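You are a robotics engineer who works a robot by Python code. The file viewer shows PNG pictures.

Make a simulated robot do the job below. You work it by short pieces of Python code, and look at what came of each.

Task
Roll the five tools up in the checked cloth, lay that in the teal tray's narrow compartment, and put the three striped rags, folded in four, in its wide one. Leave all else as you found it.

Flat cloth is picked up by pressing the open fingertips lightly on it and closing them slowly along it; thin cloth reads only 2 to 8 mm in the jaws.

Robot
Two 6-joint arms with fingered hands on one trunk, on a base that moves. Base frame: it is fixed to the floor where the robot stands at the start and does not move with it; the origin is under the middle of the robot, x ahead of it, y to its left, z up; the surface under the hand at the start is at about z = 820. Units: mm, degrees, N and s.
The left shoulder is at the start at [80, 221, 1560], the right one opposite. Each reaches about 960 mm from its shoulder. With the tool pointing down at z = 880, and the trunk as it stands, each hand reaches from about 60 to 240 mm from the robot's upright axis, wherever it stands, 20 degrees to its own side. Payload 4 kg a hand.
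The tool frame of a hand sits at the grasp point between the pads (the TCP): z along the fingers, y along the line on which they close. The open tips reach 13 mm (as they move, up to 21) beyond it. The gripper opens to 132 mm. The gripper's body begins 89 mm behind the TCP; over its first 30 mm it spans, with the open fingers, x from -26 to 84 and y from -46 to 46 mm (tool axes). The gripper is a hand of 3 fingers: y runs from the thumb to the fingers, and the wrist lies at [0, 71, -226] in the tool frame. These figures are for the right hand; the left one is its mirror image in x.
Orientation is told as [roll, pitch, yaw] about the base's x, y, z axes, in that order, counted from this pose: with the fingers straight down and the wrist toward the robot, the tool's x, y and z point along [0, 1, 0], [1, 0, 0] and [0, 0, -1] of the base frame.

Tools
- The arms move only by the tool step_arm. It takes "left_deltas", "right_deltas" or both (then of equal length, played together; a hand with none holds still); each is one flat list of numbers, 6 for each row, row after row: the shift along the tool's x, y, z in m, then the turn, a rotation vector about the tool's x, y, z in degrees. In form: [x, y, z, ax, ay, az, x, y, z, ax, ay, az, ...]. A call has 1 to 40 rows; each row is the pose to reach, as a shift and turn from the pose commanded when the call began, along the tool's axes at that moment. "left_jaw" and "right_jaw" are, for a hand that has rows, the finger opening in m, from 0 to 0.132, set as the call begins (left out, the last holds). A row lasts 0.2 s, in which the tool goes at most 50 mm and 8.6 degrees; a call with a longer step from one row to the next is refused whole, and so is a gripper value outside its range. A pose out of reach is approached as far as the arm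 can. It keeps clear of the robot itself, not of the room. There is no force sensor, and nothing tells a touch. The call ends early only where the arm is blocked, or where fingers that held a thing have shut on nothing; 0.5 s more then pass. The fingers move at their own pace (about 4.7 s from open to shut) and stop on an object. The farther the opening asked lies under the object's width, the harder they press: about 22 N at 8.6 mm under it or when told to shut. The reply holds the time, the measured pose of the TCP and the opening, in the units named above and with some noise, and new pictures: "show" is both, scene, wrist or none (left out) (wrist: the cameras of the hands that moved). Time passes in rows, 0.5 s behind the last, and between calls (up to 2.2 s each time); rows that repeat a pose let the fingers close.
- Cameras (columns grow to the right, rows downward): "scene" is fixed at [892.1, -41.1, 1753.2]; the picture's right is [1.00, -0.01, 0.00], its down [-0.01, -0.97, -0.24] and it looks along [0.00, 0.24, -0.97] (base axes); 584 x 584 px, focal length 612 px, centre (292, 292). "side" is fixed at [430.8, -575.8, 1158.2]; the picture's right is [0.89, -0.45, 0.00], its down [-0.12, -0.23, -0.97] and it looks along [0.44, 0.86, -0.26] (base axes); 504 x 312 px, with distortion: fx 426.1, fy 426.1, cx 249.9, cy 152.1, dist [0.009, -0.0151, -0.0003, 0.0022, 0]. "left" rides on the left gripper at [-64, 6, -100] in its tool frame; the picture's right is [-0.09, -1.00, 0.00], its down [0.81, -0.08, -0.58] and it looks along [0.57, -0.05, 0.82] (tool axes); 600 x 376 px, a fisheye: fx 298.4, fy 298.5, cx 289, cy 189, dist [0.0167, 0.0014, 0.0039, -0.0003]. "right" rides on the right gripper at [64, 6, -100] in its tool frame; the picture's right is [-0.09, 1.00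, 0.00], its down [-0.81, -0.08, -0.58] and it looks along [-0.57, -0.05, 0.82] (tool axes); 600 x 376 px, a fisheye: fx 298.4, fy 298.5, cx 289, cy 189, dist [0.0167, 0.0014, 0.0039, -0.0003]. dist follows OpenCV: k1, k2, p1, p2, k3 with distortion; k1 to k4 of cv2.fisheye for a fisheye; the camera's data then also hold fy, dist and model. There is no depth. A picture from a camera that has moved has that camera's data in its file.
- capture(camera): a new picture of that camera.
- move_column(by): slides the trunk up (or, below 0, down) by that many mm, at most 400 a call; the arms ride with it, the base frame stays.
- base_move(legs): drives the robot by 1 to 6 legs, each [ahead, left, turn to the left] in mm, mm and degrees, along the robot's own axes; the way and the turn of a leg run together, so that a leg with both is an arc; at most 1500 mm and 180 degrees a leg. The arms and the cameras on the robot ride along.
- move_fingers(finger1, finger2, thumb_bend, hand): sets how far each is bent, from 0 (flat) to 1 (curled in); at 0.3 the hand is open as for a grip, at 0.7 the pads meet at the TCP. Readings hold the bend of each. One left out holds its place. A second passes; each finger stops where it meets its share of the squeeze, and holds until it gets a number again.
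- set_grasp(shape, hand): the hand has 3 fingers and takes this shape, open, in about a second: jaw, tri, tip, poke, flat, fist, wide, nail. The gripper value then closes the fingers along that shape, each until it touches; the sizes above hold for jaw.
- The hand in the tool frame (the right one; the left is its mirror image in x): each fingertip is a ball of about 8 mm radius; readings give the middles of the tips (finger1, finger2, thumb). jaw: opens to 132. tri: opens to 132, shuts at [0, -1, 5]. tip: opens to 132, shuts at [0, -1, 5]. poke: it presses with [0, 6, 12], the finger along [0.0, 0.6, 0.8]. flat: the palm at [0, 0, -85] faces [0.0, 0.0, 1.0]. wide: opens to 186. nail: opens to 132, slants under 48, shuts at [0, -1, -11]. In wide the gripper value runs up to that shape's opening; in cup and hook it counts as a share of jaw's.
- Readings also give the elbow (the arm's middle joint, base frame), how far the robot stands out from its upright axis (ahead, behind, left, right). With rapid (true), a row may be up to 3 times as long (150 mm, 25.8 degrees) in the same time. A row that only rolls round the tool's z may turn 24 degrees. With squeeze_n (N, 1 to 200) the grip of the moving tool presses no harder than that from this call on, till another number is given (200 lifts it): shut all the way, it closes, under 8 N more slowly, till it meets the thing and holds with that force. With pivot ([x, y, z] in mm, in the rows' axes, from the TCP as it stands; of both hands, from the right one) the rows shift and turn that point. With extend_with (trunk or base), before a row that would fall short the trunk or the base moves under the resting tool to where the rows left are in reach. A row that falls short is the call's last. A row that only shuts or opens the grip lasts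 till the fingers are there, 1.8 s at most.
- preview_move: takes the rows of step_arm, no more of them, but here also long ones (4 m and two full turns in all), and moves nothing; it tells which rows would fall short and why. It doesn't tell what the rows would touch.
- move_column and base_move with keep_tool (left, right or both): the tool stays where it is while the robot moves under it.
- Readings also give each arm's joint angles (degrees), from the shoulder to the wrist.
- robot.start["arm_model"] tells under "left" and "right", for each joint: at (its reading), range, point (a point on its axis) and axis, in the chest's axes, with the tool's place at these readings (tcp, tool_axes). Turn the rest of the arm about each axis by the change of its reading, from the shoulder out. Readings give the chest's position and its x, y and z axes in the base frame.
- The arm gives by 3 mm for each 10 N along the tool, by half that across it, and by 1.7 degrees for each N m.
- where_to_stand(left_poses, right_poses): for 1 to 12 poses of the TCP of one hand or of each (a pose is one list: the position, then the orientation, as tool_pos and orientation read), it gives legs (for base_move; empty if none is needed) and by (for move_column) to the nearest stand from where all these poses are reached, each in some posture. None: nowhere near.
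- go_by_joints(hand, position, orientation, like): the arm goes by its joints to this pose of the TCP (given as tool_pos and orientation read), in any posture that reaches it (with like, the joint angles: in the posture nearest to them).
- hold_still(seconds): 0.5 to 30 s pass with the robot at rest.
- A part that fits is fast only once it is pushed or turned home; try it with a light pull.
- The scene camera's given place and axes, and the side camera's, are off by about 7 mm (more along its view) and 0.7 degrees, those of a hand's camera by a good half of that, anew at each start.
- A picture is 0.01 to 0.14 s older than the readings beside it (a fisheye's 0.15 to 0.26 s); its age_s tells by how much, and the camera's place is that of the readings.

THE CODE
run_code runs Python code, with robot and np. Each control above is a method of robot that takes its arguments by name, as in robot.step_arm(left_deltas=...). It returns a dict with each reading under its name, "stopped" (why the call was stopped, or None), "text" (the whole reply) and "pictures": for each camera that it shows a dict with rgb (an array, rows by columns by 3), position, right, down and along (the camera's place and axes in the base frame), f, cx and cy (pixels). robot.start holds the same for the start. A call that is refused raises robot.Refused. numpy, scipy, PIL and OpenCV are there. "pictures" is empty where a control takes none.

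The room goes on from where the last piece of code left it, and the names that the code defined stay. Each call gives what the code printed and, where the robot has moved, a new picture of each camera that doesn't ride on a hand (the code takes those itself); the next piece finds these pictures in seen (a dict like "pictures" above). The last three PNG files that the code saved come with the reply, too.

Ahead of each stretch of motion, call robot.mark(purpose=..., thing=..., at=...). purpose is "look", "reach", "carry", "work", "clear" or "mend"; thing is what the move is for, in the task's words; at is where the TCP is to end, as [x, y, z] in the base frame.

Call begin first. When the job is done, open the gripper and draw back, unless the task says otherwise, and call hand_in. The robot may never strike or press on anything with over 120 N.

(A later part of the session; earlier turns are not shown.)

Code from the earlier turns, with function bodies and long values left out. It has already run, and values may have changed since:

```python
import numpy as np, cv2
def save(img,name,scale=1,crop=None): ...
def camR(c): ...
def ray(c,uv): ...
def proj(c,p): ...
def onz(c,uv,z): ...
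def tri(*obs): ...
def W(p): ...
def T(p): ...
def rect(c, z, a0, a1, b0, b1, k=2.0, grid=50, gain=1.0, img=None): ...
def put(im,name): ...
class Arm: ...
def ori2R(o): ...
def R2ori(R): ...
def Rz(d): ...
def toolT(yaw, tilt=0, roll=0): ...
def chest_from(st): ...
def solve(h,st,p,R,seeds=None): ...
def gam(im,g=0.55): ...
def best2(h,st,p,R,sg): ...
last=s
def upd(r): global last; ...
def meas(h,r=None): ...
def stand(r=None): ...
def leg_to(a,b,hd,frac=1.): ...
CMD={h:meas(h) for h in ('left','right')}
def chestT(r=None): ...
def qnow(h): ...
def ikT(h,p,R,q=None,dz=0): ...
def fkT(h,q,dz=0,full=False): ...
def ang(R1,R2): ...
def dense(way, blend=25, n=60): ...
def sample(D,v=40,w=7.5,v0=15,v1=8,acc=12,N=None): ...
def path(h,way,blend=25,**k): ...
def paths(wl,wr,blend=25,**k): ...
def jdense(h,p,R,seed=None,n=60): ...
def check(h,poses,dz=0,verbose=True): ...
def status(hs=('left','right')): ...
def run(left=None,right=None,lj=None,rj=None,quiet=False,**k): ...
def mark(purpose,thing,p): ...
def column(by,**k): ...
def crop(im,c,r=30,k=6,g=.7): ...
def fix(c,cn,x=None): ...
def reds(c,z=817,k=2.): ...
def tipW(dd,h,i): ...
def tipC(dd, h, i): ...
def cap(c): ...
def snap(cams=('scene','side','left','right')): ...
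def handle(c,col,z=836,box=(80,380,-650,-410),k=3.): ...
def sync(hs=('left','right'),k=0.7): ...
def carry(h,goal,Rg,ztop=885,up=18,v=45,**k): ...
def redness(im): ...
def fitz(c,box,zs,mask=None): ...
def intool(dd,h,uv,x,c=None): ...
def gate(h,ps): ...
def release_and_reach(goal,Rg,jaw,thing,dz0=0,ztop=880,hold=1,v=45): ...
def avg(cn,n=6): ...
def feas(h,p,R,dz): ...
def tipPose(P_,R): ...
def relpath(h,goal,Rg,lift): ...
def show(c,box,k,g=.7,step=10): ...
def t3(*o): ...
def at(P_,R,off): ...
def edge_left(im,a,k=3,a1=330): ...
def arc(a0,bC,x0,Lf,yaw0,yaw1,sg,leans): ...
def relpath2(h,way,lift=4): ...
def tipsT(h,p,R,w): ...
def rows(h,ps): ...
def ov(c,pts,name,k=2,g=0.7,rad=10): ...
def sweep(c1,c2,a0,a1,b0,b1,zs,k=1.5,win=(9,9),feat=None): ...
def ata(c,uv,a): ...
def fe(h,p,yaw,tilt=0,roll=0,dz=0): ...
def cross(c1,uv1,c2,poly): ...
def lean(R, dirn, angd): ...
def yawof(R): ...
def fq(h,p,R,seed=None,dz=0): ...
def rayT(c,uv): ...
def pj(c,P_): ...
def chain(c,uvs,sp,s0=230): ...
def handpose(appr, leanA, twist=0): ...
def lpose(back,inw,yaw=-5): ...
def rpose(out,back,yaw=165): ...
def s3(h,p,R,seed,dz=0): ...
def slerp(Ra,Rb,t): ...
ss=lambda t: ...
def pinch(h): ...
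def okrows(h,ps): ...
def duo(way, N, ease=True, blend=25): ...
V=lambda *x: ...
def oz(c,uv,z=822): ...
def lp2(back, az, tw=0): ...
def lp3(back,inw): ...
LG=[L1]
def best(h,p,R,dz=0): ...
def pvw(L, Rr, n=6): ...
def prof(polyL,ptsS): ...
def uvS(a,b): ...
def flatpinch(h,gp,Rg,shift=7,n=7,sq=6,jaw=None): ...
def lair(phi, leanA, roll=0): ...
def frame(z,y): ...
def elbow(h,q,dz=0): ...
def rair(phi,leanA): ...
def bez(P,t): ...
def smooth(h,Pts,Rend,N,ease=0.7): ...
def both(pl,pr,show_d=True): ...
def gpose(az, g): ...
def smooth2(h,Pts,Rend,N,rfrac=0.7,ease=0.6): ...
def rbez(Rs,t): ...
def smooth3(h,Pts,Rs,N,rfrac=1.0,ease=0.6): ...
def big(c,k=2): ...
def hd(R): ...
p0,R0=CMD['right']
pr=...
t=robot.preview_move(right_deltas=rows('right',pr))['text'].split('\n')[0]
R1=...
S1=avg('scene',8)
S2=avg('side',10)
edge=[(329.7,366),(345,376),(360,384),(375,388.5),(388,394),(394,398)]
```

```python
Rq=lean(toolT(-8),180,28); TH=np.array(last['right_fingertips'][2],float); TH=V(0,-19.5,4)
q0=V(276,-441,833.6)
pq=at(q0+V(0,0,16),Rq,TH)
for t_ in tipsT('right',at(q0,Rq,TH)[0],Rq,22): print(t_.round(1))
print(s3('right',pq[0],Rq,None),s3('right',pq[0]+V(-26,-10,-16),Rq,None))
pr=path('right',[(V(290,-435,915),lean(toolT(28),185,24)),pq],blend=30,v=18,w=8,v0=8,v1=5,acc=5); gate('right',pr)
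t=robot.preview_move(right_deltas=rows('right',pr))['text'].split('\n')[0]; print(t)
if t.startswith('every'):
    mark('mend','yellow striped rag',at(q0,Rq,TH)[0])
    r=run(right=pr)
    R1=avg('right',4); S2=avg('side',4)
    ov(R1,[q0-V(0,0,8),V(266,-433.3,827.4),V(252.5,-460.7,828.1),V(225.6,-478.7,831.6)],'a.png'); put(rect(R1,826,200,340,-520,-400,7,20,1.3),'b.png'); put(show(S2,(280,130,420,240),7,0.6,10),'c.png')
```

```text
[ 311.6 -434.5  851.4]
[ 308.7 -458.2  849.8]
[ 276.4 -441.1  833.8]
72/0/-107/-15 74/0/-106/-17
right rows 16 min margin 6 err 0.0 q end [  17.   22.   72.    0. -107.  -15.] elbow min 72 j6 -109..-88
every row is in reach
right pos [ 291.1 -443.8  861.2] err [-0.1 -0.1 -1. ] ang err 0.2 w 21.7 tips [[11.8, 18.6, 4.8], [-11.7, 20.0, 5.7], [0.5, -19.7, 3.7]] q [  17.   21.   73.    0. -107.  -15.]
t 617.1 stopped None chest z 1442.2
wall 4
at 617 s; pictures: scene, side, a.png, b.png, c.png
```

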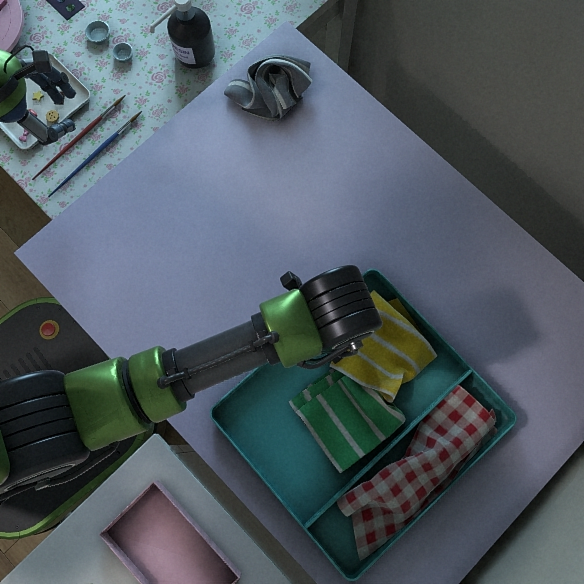

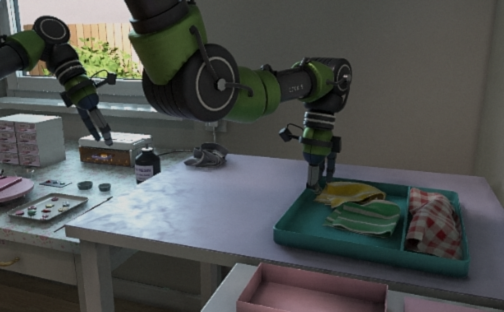

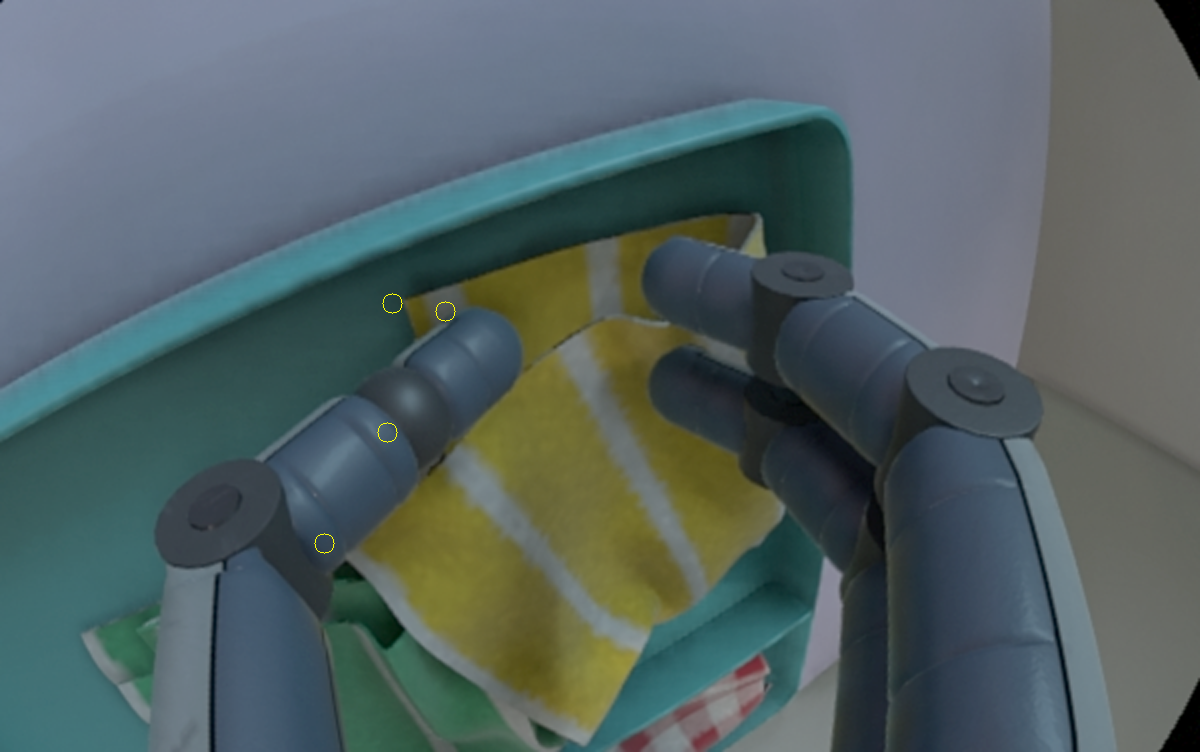

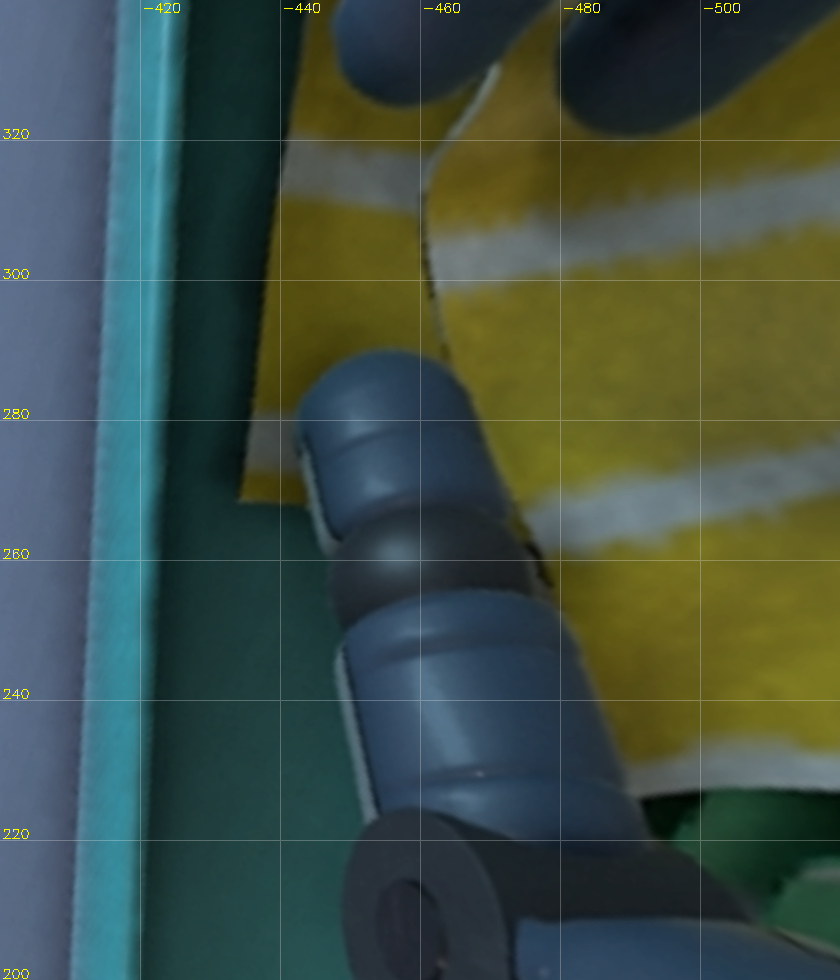

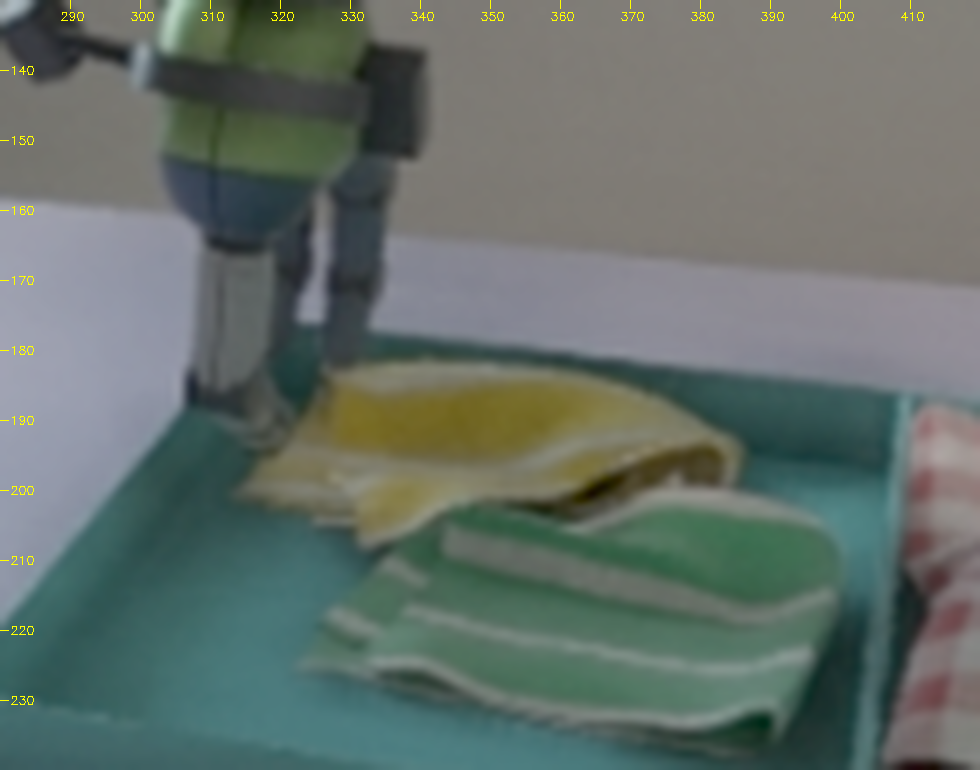

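```python
q0=V(278,-441.5,833.6); q1=V(252,-452.5,833.6)
pr=[at(q0+V(0,0,z_),Rq,TH) for z_ in (9,3,0.5,0)]+[at(q0+(q1-q0)*s_,Rq,TH) for s_ in (0.08,0.25,0.47,0.7,0.9,1)]
gate('right',pr)
r=run(right=pr)
R1=avg('right',4); S2=avg('side',5); S1=avg('scene',4)
ov(R1,[],'a.png'); put(rect(S1,828,100,400,-640,-390,3.6,20,1.2),'b.png'); put(show(S2,(280,150,420,240),7,0.6,10),'c.png')
```

```text
right rows 10 min margin 10 err 0.0 q end [  19.   19.   74.   -0. -105.  -18.] elbow min 68 j6 -105..-104
right pos [ 268.5 -455.   847.7] err [1.4 0.2 1.5] ang err 0.3 w 21.7 tips [[11.8, 18.6, 4.8], [-11.7, 20.0, 5.7], [-0.1, -19.2, 4.5]] q [  19.   19.   75.   -0. -106.  -18.]
t 619.6 stopped None chest z 1442.2
wall 9
at 620 s; pictures: scene, side, a.png, b.png, c.png
```

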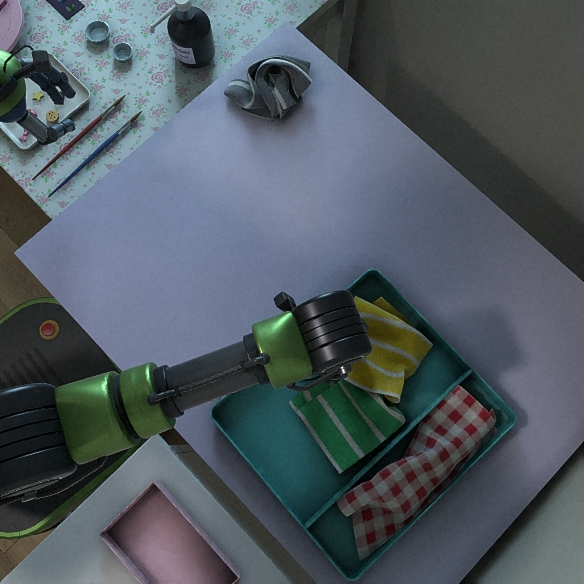

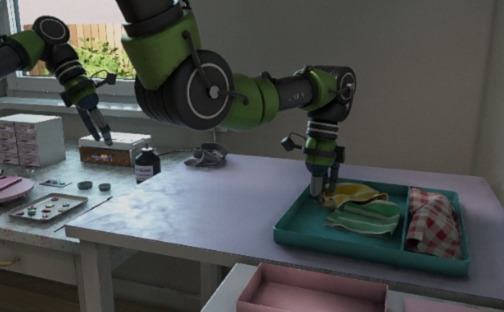

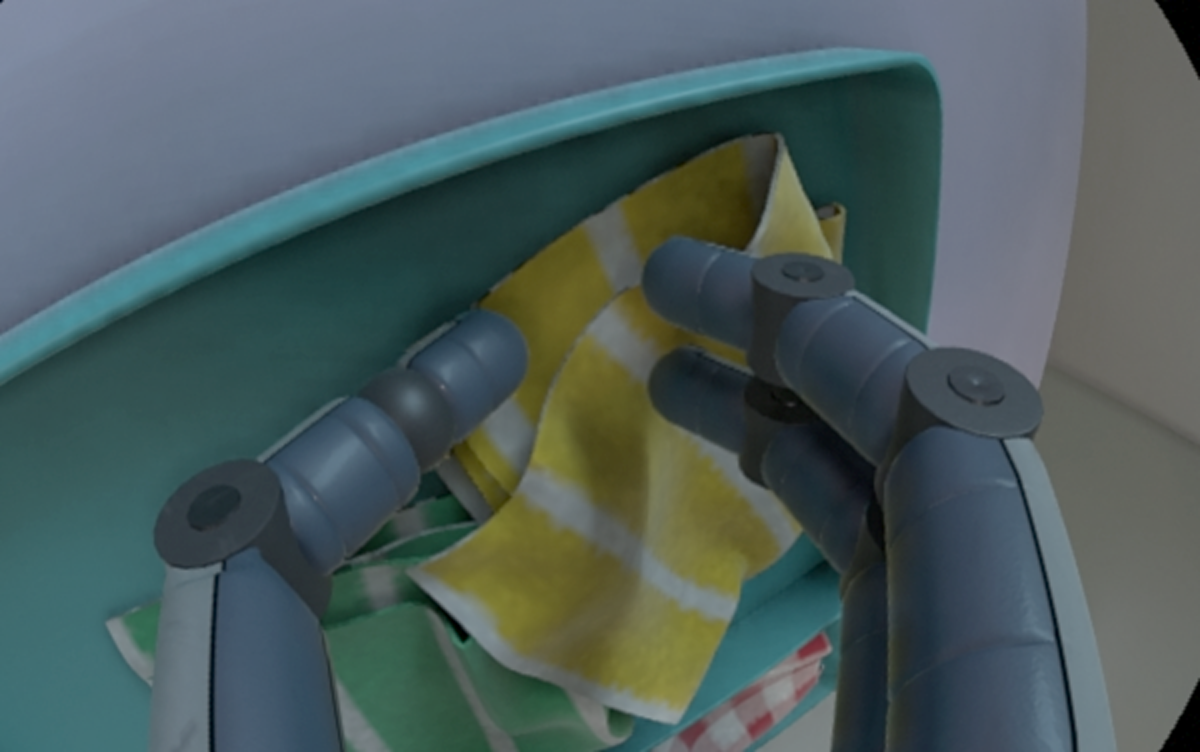

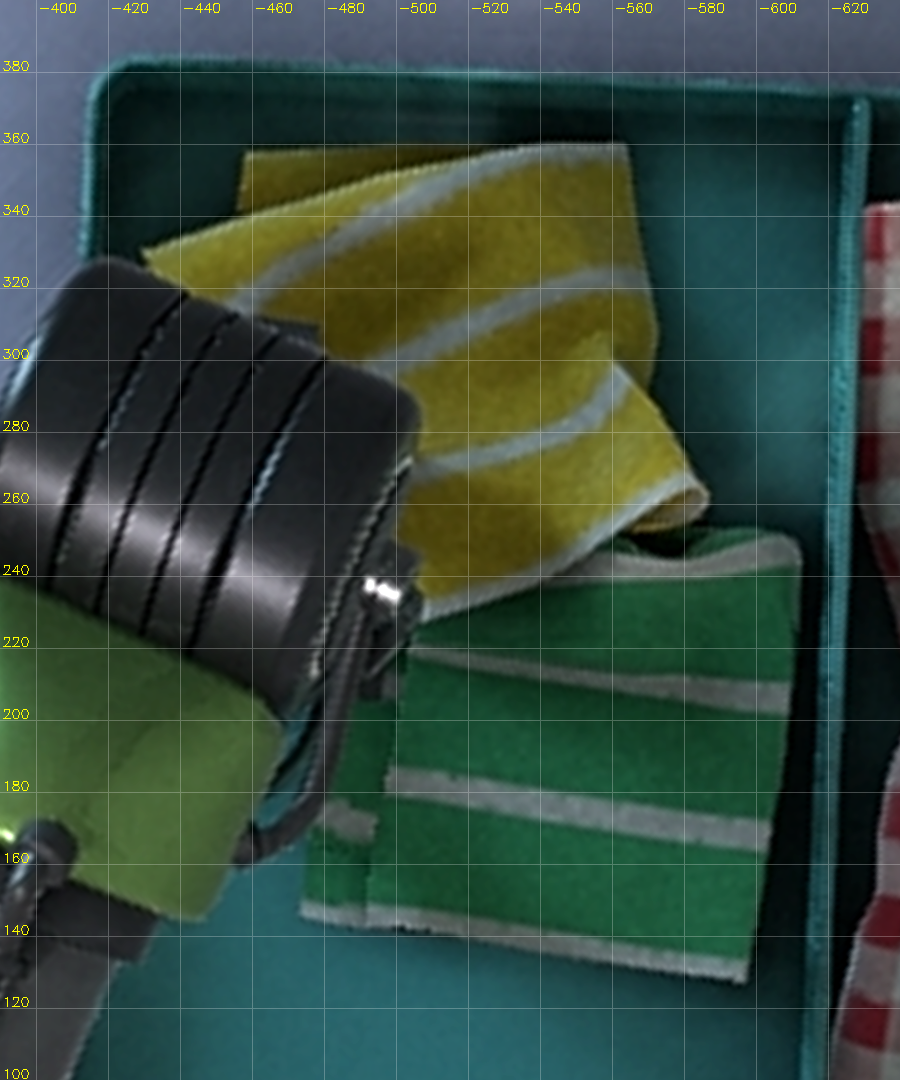

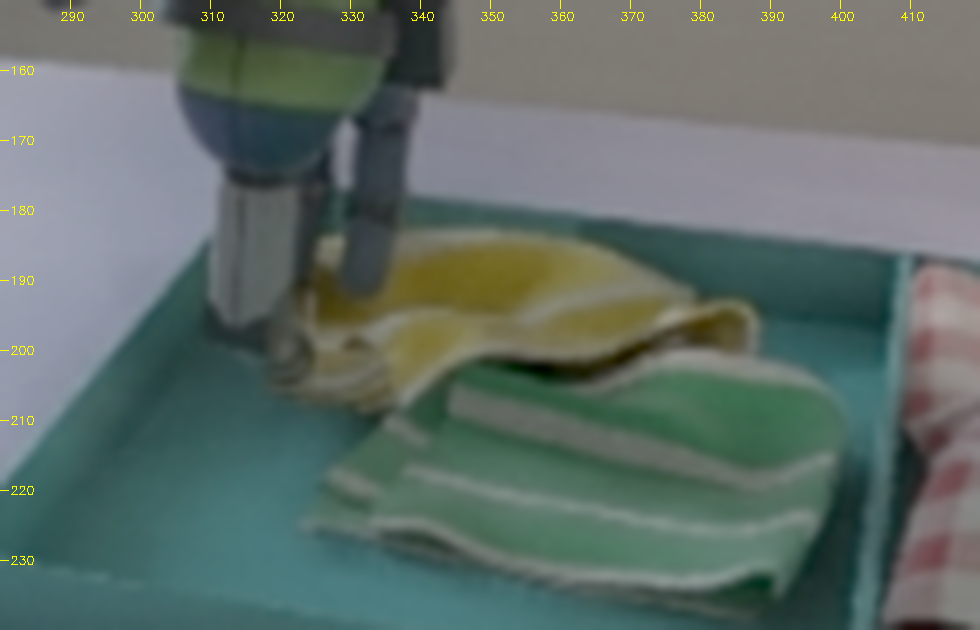

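```python
S1=avg('scene',10); S2=avg('side',14)
put(show(S1,(215,45,325,130),10,0.65,10),'a.png'); put(show(S2,(180,135,235,175),19,0.6,5),'b.png')
c=LG[0]; uv=pj(c,V(480,-85,840)); print(uv,T(c['position']))
x0,y0=int(max(0,uv[0]-80)),int(max(0,uv[1]-80))
put(show(c,(x0,y0,min(600,x0+160),min(376,y0+160)),6,0.65,10),'c.png')
```

```text
[157.3  44.6] [173.8 -79.8 994.3]
at 620 s; pictures: a.png, b.png, c.png
```

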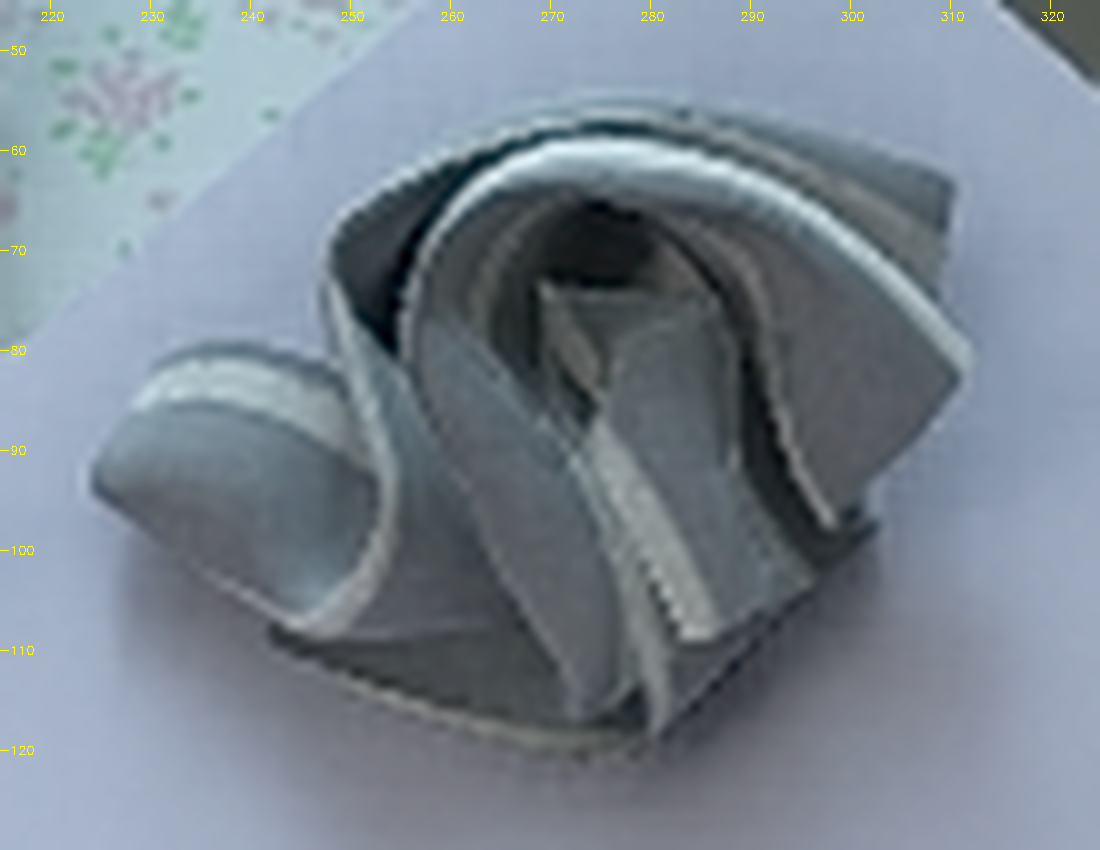

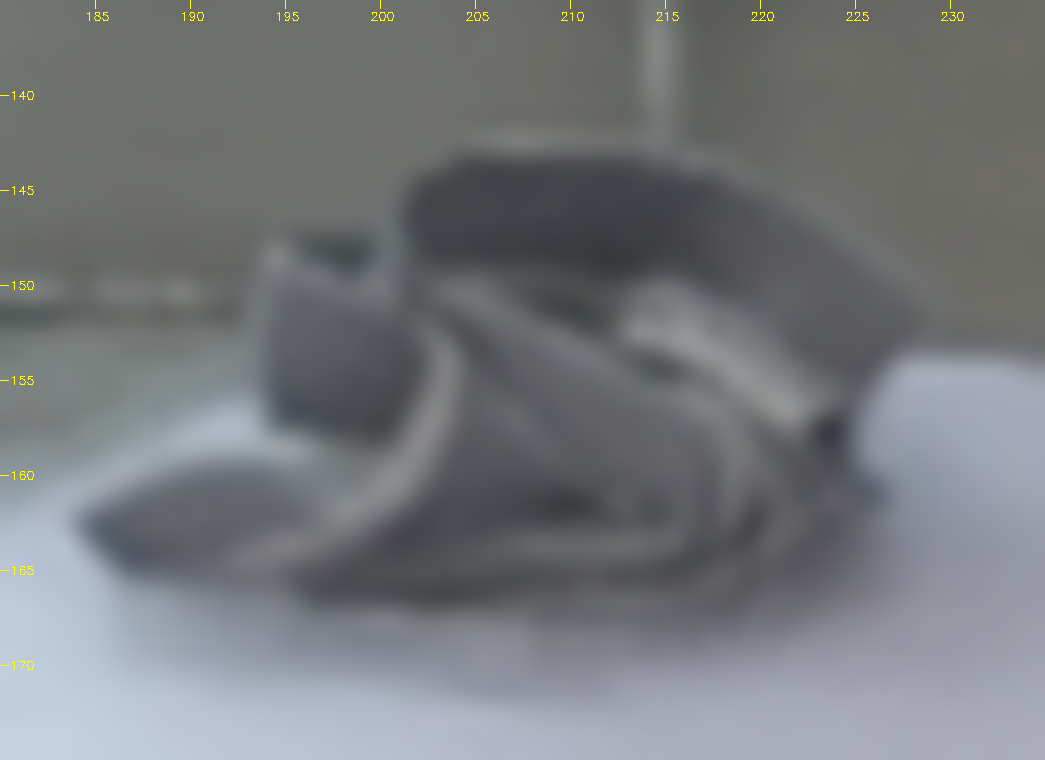

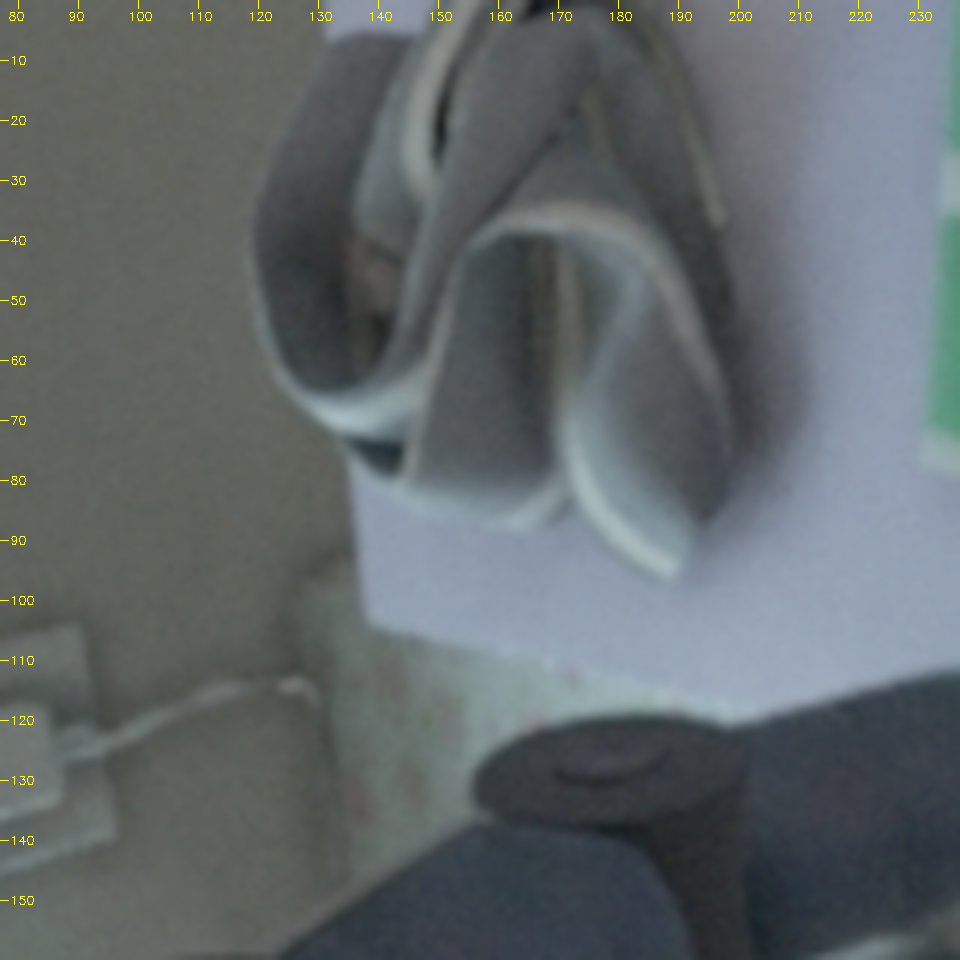

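```python
print('tip',t3((S1,(228,85.5)),(LG[0],(189.5,96))),t3((S1,(224,92)),(S2,(184,162.5))),t3((S1,(228,85.5)),(S2,(184,162.5))))
print('bottom corner',t3((S1,(242,108)),(S2,(195.5,166.5))))
print('far corner',t3((S1,(312,81)),(S2,(228.5,152))),'flap',t3((S1,(298,98)),(S2,(224,156))))
st=[(228,86),(233,83.5),(238,83),(244,85.5),(250,89)]
for uv in [(188,94),(180,88),(174,78),(172,68)]: print('stripe',uv,cross(LG[0],uv,S1,st))
ed=[(224,92),(228,97),(235,102),(245,108),(252,102),(254,92),(251,82),(248,73)]
for uv in [(193,87),(198,76),(196,62),(186,43),(172,35),(158,39)]: print('edge',uv,cross(LG[0],uv,S1,ed))
for dz in (-120,-160,-200):
    print(dz)
    for y in (150,170): print('  ',y,[s3('right',(428,-52,836),toolT(y,tl,ro),[-20,50,40,-30,-50,-150],dz) for tl,ro in ((0,0),(6,0),(12,0),(0,8))])
    for y in (90,120): print('  ',y,[s3('right',(428,-52,836),toolT(y,0,ro),[-20,50,40,-30,-70,-100],dz) for ro in (10,16,22,30)])
    for y in (0,30): print('  ',y,[s3('right',(428,-52,836),lean(toolT(y),195,le),[-20,50,40,-10,-70,-20],dz) for le in (30,40,50,60)])
```

```text
tip (array([435.3, -29.8, 830.1]), [0.4, 0.4]) (array([420.7, -39.1, 835.6]), [1.5, 1.5]) (array([435.1, -31.8, 830.9]), [1.0, 1.0])
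bottom corner (array([424.8, -74.3, 825.7]), [0.5, 0.5])
far corner (array([ 533.9, -128.5,  845.5]), [0.2, 0.2]) flap (array([ 496.7, -131.5,  842.4]), [2.0, 2.0])
stripe (188, 94) (array([433.6, -32.3, 833. ]), 0.2)
stripe (180, 88) (array([443.5, -38.1, 836. ]), 0.0)
stripe (174, 78) (array([448.9, -48.7, 839.2]), 0.1)
stripe (172, 68) (array([452.2, -59. , 838.8]), 0.0)
edge (193, 87) (array([420. , -40.5, 835.3]), 0.0)
edge (198, 76) (array([422.4, -50.1, 827.2]), 0.0)
edge (196, 62) (array([460.6, -61.6, 803.3]), 0.0)
edge (186, 43) (array([427.6, -83.2, 835.9]), 0.0)
edge (172, 35) (array([417.2, -91.3, 856.6]), 0.0)
edge (158, 39) (array([439. , -89.5, 859.6]), 0.0)
-120
   150 ['40/-34/-66/-120', '46/-40/-65/-118', '50/-46/-65/-115', '52/-28/-64/-121']
   170 ['49/-22/-59/-144', '56/-27/-57/-142', '61/-32/-54/-139', '55/-14/-57/-146']
   90 ['22/-39/-91/-59!', '26/-42/-88/-55', '40/-45/-89/-55', '50/-48/-88/-51']
   120 ['42/-39/-77/-89', '52/-39/-76/-88', '59/-39/-73/-86', '67/-39/-68/-82']
   0 ['45/10/-101/14', '60/10/-96/14', '69/9/-88/12', '74/9/-77/11']
   30 ['45/-9/-101/-9', '59/-10/-97/-8', '68/-10/-89/-7', '73/-12/-78/-4']
-160
   150 ['48/-32/-72/-125', '53/-38/-71/-122', '57/-44/-69/-120', '58/-27/-70/-125']
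   170 ['55/-21/-65/-147', '62/-25/-63/-145', '67/-30/-59/-142', '61/-13/-63/-148']
   90 ['20/-40/-92/-60', '39/-42/-95/-62', '49/-45/-95/-60', '57/-48/-92/-57']
   120 ['50/-39/-83/-94', '59/-38/-81/-92', '65/-38/-78/-90', '72/-37/-73/-86']
   0 ['52/10/-107/16', '65/10/-102/15', '74/9/-94/13', '80/9/-84/12']
   30 ['52/-9/-108/-10', '65/-10/-103/-9', '74/-10/-95/-8', '79/-11/-84/-6']
-200
   150 ['54/-31/-77/-128', '58/-37/-76/-126', '62/-42/-74/-124', '63/-26/-75/-127']
   170 ['60/-20/-71/-149', '66/-24/-68/-148', '71/-28/-64/-146', '65/-13/-69/-149']
   90 ['34/-41/-100/-67', '46/-43/-101/-67', '55/-45/-99/-65', '63/-49/-96/-61']
   120 ['55/-38/-88/-97', '63/-38/-86/-96', '70/-37/-83/-94', '77/-37/-78/-90']
   0 ['58/11/-113/17', '70/10/-108/16', '79/10/-100/14', '84/9/-89/13']
   30 ['57/-10/-114/-11', '69/-10/-108/-10', '78/-11/-100/-9', '84/-11/-90/-7']
at 620 s; pictures: none, as the robot has not moved
```

```python
p0,R0=CMD['right']
Rv=toolT(125,0,10); pv=V(402,-62,912)
pr=[(p0+V(0,0,4),R0),(p0+V(0,0,12),R0)]
pr+=sample(dense([pr[-1],(V(275,-440,925),lean(toolT(10),182,28)),(V(330,-270,1005),lean(toolT(70),200,22)),(pv+V(0,0,120),Rv)],50),v=34,w=8,v0=12,v1=8,acc=7)
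RLa=lair(-45,74); pLa=V(160,0,985)
pl=path('left',[(pLa,RLa)],v=12,w=5,v0=4,v1=4,acc=3)
print(len(pl),len(pr),s3('right',pv,Rv,[-20,50,40,-30,-70,-100],-120),s3('left',pLa,RLa,[0,-10,90,70,-87,0],-120))
pl,pr=both(pl,pr)
mark('reach','grey striped rag',V(436,-46,836))
r=run(left=pl,right=pr,lj=32,rj=32)
S1=avg('scene',6); S2=avg('side',6)
put(rect(S1,828,100,400,-640,-390,3.6,20,1.2),'a.png'); put(show(S2,(290,160,420,245),8,0.6,10),'b.png')
column(-120,keep_tool='left'); CMD['right']=(CMD['right'][0]-V(0,0,120),CMD['right'][1]); sync(('left',),k=0.7); status()
R1=avg('right',5); RY=R1; L1=avg('left',4)
ov(R1,[V(435.3,-29.8,830.1),V(424.8,-74.3,825.7)],'c.png')
```

```text
14 22 67/-37/-89/-105 130/79/-96/32
22 (np.float64(6.3), np.float64(4.8)) (np.float64(31.6), np.float64(8.0))
left rows 22 min margin 12 err 0.0 q end [ 10. -19. 111.  78. -91.  12.] elbow min 111 j6 -103..-90
right rows 22 min margin 0 err 0.0 q end [ -27.   41.   67.  -37.  -89. -105.] elbow min 67 j6 -115..-89
[511, 508, 502, 494, 483, 465, 444, 421, 398, 376, 355, 336, 318, 300, 284, 271, 260, 253, 250, 250, 251, 252]
every row is in reach
left pos [160.6  -0.2 985. ] err [ 0.6 -0.2  0. ] ang err 0.1 w 32.2 tips [[-12.1, 23.1, 5.8], [11.9, 23.6, 5.3], [0.0, -24.5, 4.9]] q [ 10. -20. 112.  78. -91.  12.]
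right pos [ 402.3  -61.6 1032.6] err [0.3 0.4 0.6] ang err 0.2 w 31.6 tips [[11.2, 23.3, 5.8], [-11.7, 24.0, 4.7], [-0.6, -24.7, 4.1]] q [ -27.   40.   69.  -37.  -90. -105.]
t 625.0 stopped None chest z 1442.2
wall 10
left pos [160.8   0.2 985.3] err [0.2 0.1 0.1] ang err 0.1 w 32.2 tips [[-12.1, 23.1, 5.8], [11.9, 23.6, 5.3], [0.0, -24.5, 4.9]] q [ 10. -18. 130.  79. -95.  32.]
right pos [402.4 -62.7 914.1] err [ 0.4 -0.7  2.1] ang err 0.2 w 31.6 tips [[11.2, 23.3, 5.8], [-11.7, 24.0, 4.7], [-0.6, -24.7, 4.1]] q [ -27.   40.   70.  -37.  -90. -105.]
t 627.3 stopped None chest z 1322.1
at 627 s; pictures: scene, side, a.png, b.png, c.png
```

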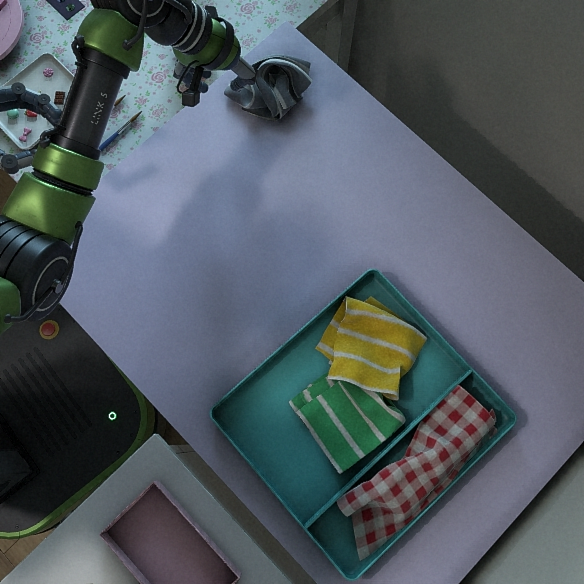

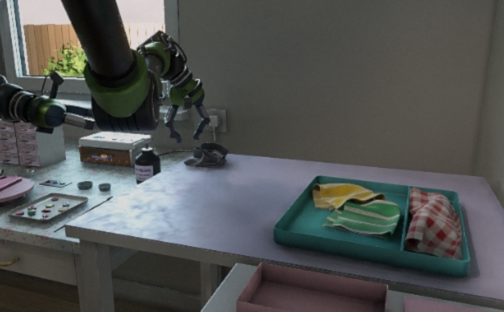

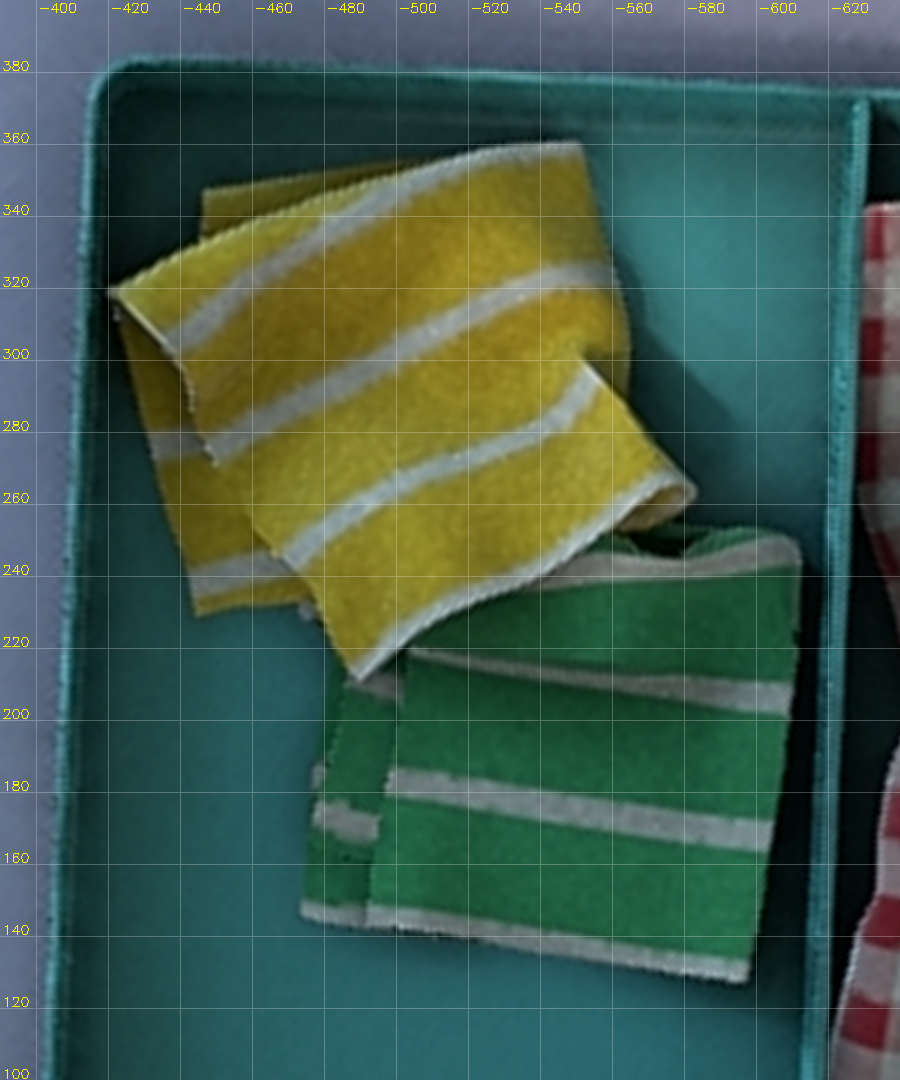

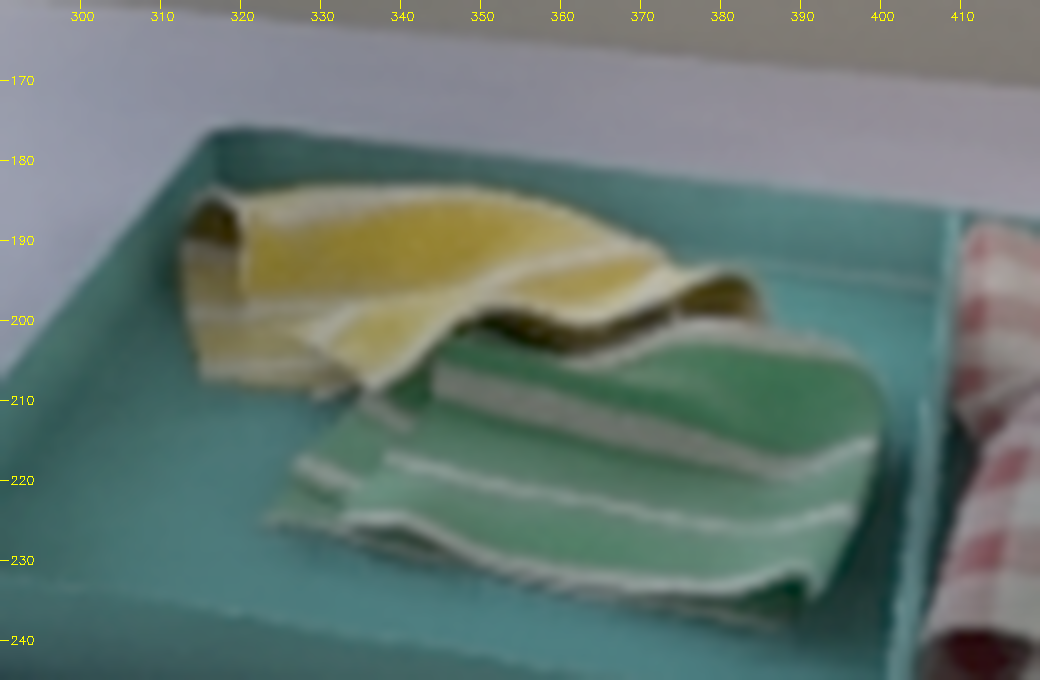

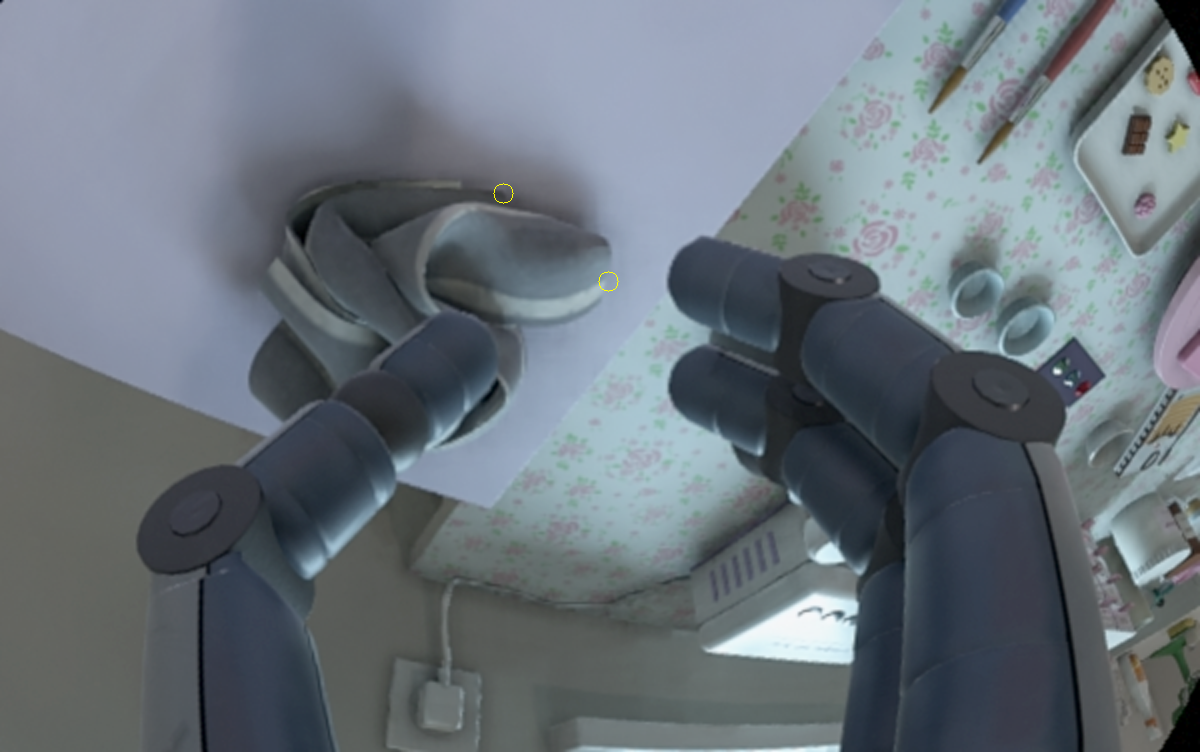

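```python
R1=avg('right',10); RY=R1; L1=avg('left',8)
put(show(R1,(115,70,320,230),5.5,0.65,10),'a.png'); put(show(R1,(200,80,320,175),9,0.6,10),'b.png')
uv=pj(L1,V(470,-85,840)); print(uv)
x0,y0=int(max(0,uv[0]-60)),int(max(0,uv[1]-60))
put(show(L1,(x0,y0,min(600,x0+120),min(376,y0+120)),8,0.65,10),'c.png')
```

```text
[174.7  86.5]
at 627 s; pictures: a.png, b.png, c.png
```

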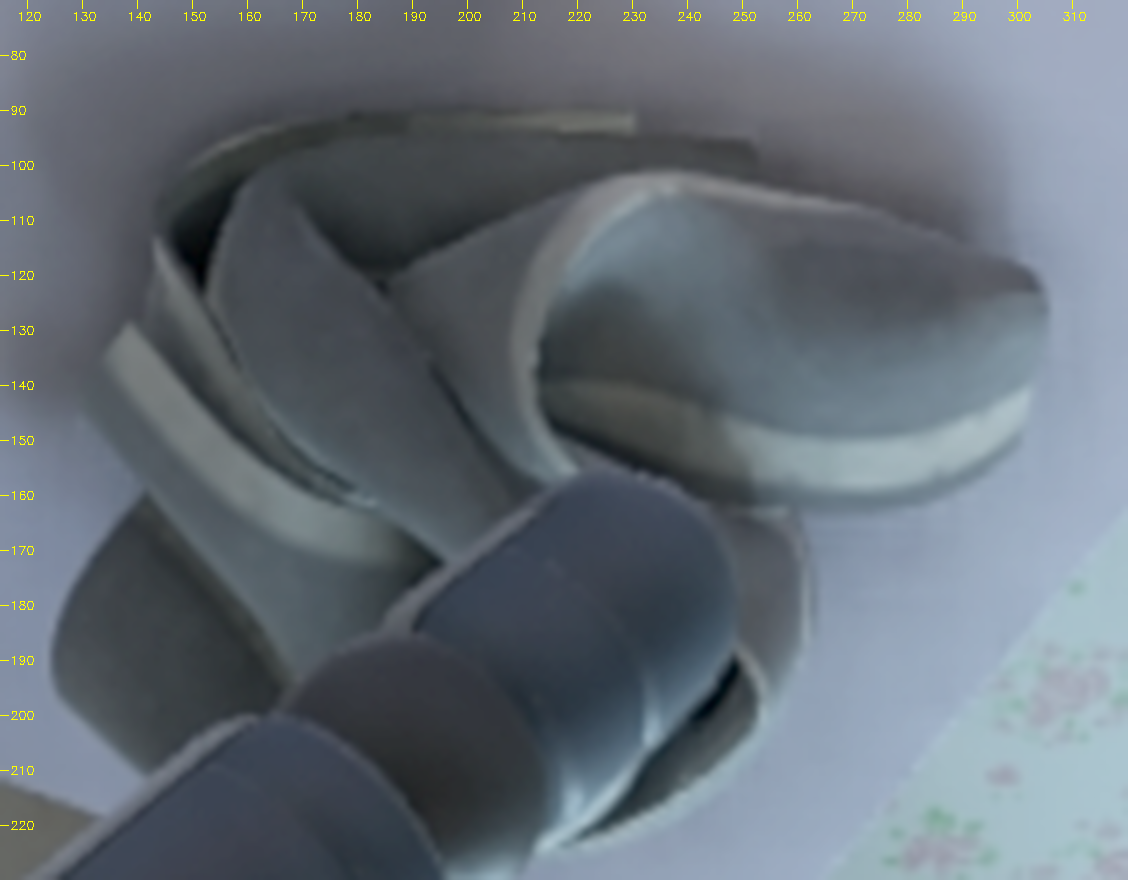

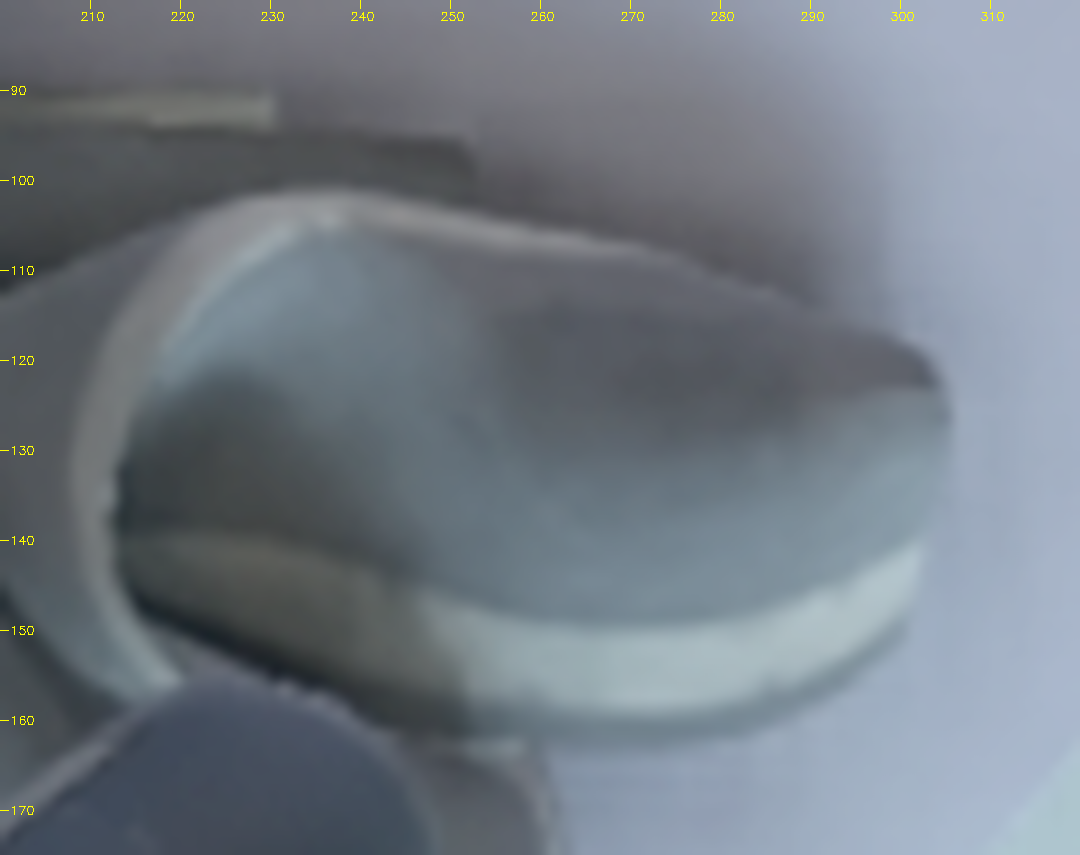

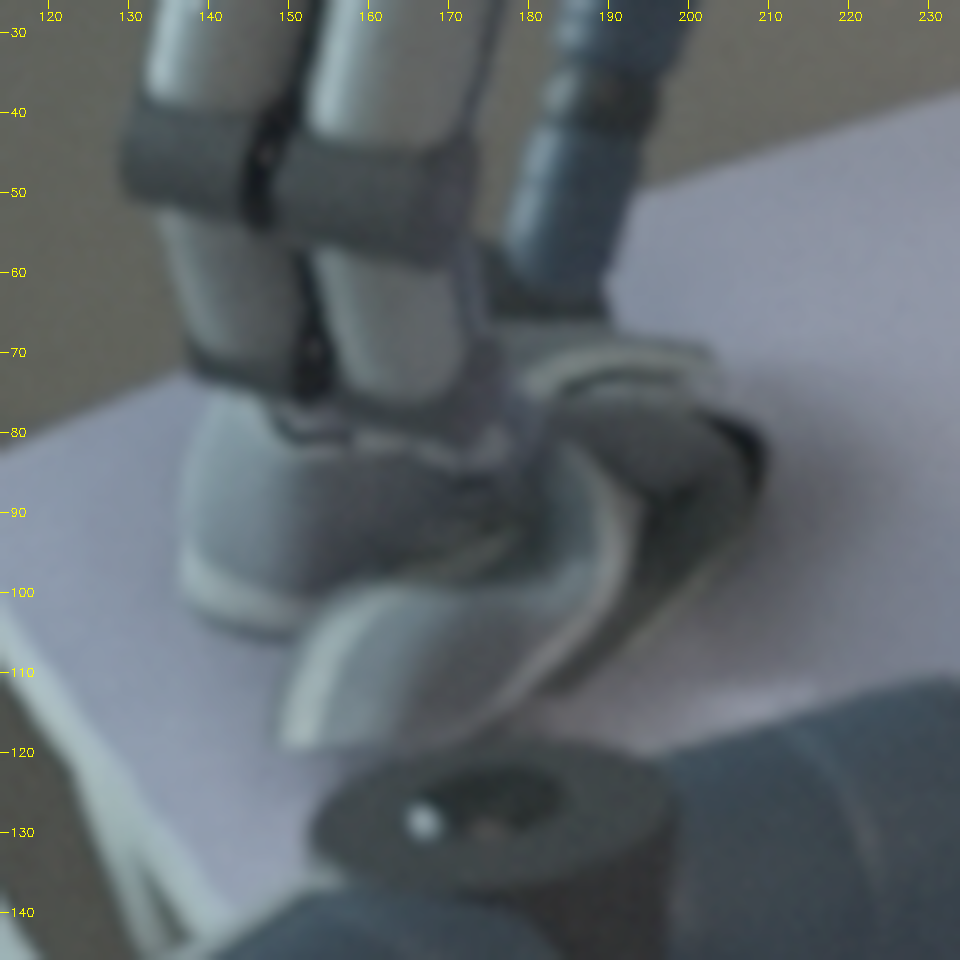

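```python
print('corner',t3((RY,(301,148)),(L1,(149,119))),t3((RY,(302,141)),(L1,(152,119))))
print('arch end',t3((RY,(305,123)),(L1,(163,119.5))))
hem=[(149,119),(149.5,113),(151.5,106),(156,100.5),(162,98.5),(170,96),(177,92)]
for uv in [(297,153),(290,158),(280,162),(265,163),(250,161)]: print('hem',uv,cross(RY,uv,L1,hem))
near=[(172,118.5),(177,114),(183,108),(189,101),(192,93),(190,86)]
for uv in [(295,117),(285,112),(270,107),(250,103),(235,101),(220,105)]: print('near',uv,cross(RY,uv,L1,near))
lobe=[(136.5,95),(138,101),(143,104),(150,105)]
for uv in [(263,180),(261,168),(256,163)]: print('lobe',uv,cross(RY,uv,L1,lobe),oz(RY,uv,825).round(0))
print('lobe top',t3((S1,(248,73)),(LG[0],(145,80))),t3((S1,(248,73)),(S2,(194,148))))
print('bottom corners',oz(RY,(230,91),822),oz(RY,(252,96),825))
put(rect(RY,832,390,500,-110,0,9,10,1.3),'a.png')
```

```text
corner (array([443.4, -27.5, 826.6]), [0.6, 0.6]) (array([437.4, -30.4, 828.2]), [0.1, 0.1])
arch end (array([420.6, -39.1, 833. ]), [1.3, 1.3])
hem (297, 153) (array([442.9, -31.3, 836. ]), 0.0)
hem (290, 158) (array([444.4, -36.1, 842.4]), 0.0)
hem (280, 162) (array([453.4, -38.6, 837.6]), 0.6)
hem (265, 163) (array([467.7, -43. , 827.4]), 0.0)
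hem (250, 161) (array([496.1, -44.4, 796.1]), 0.0)
near (295, 117) (array([417.8, -48.6, 832.5]), 3.9)
near (285, 112) (array([422.9, -52.2, 826.3]), 1.7)
near (270, 107) (array([427.3, -60.2, 823.1]), 0.0)
near (250, 103) (array([427.4, -73.9, 829.1]), 0.0)
near (235, 101) (array([427.1, -83.3, 835.1]), 0.0)
near (220, 105) (array([427.3, -91. , 845.8]), 0.0)
lobe (263, 180) (array([485.2, -36. , 825.6]), 0.1) [486. -36. 825.]
lobe (261, 168) (array([475. , -42.7, 825.5]), 0.1) [475. -43. 825.]
lobe (256, 163) (array([477.6, -45.4, 821.4]), 2.0) [473. -48. 825.]
lobe top (array([462. , -52.3, 864.6]), [2.2, 2.2]) (array([459.3, -55.1, 868.5]), [1.6, 1.6])
bottom corners [429.2 -87.7 822. ] [424.5 -74.3 825. ]
at 627 s; pictures: a.png
```

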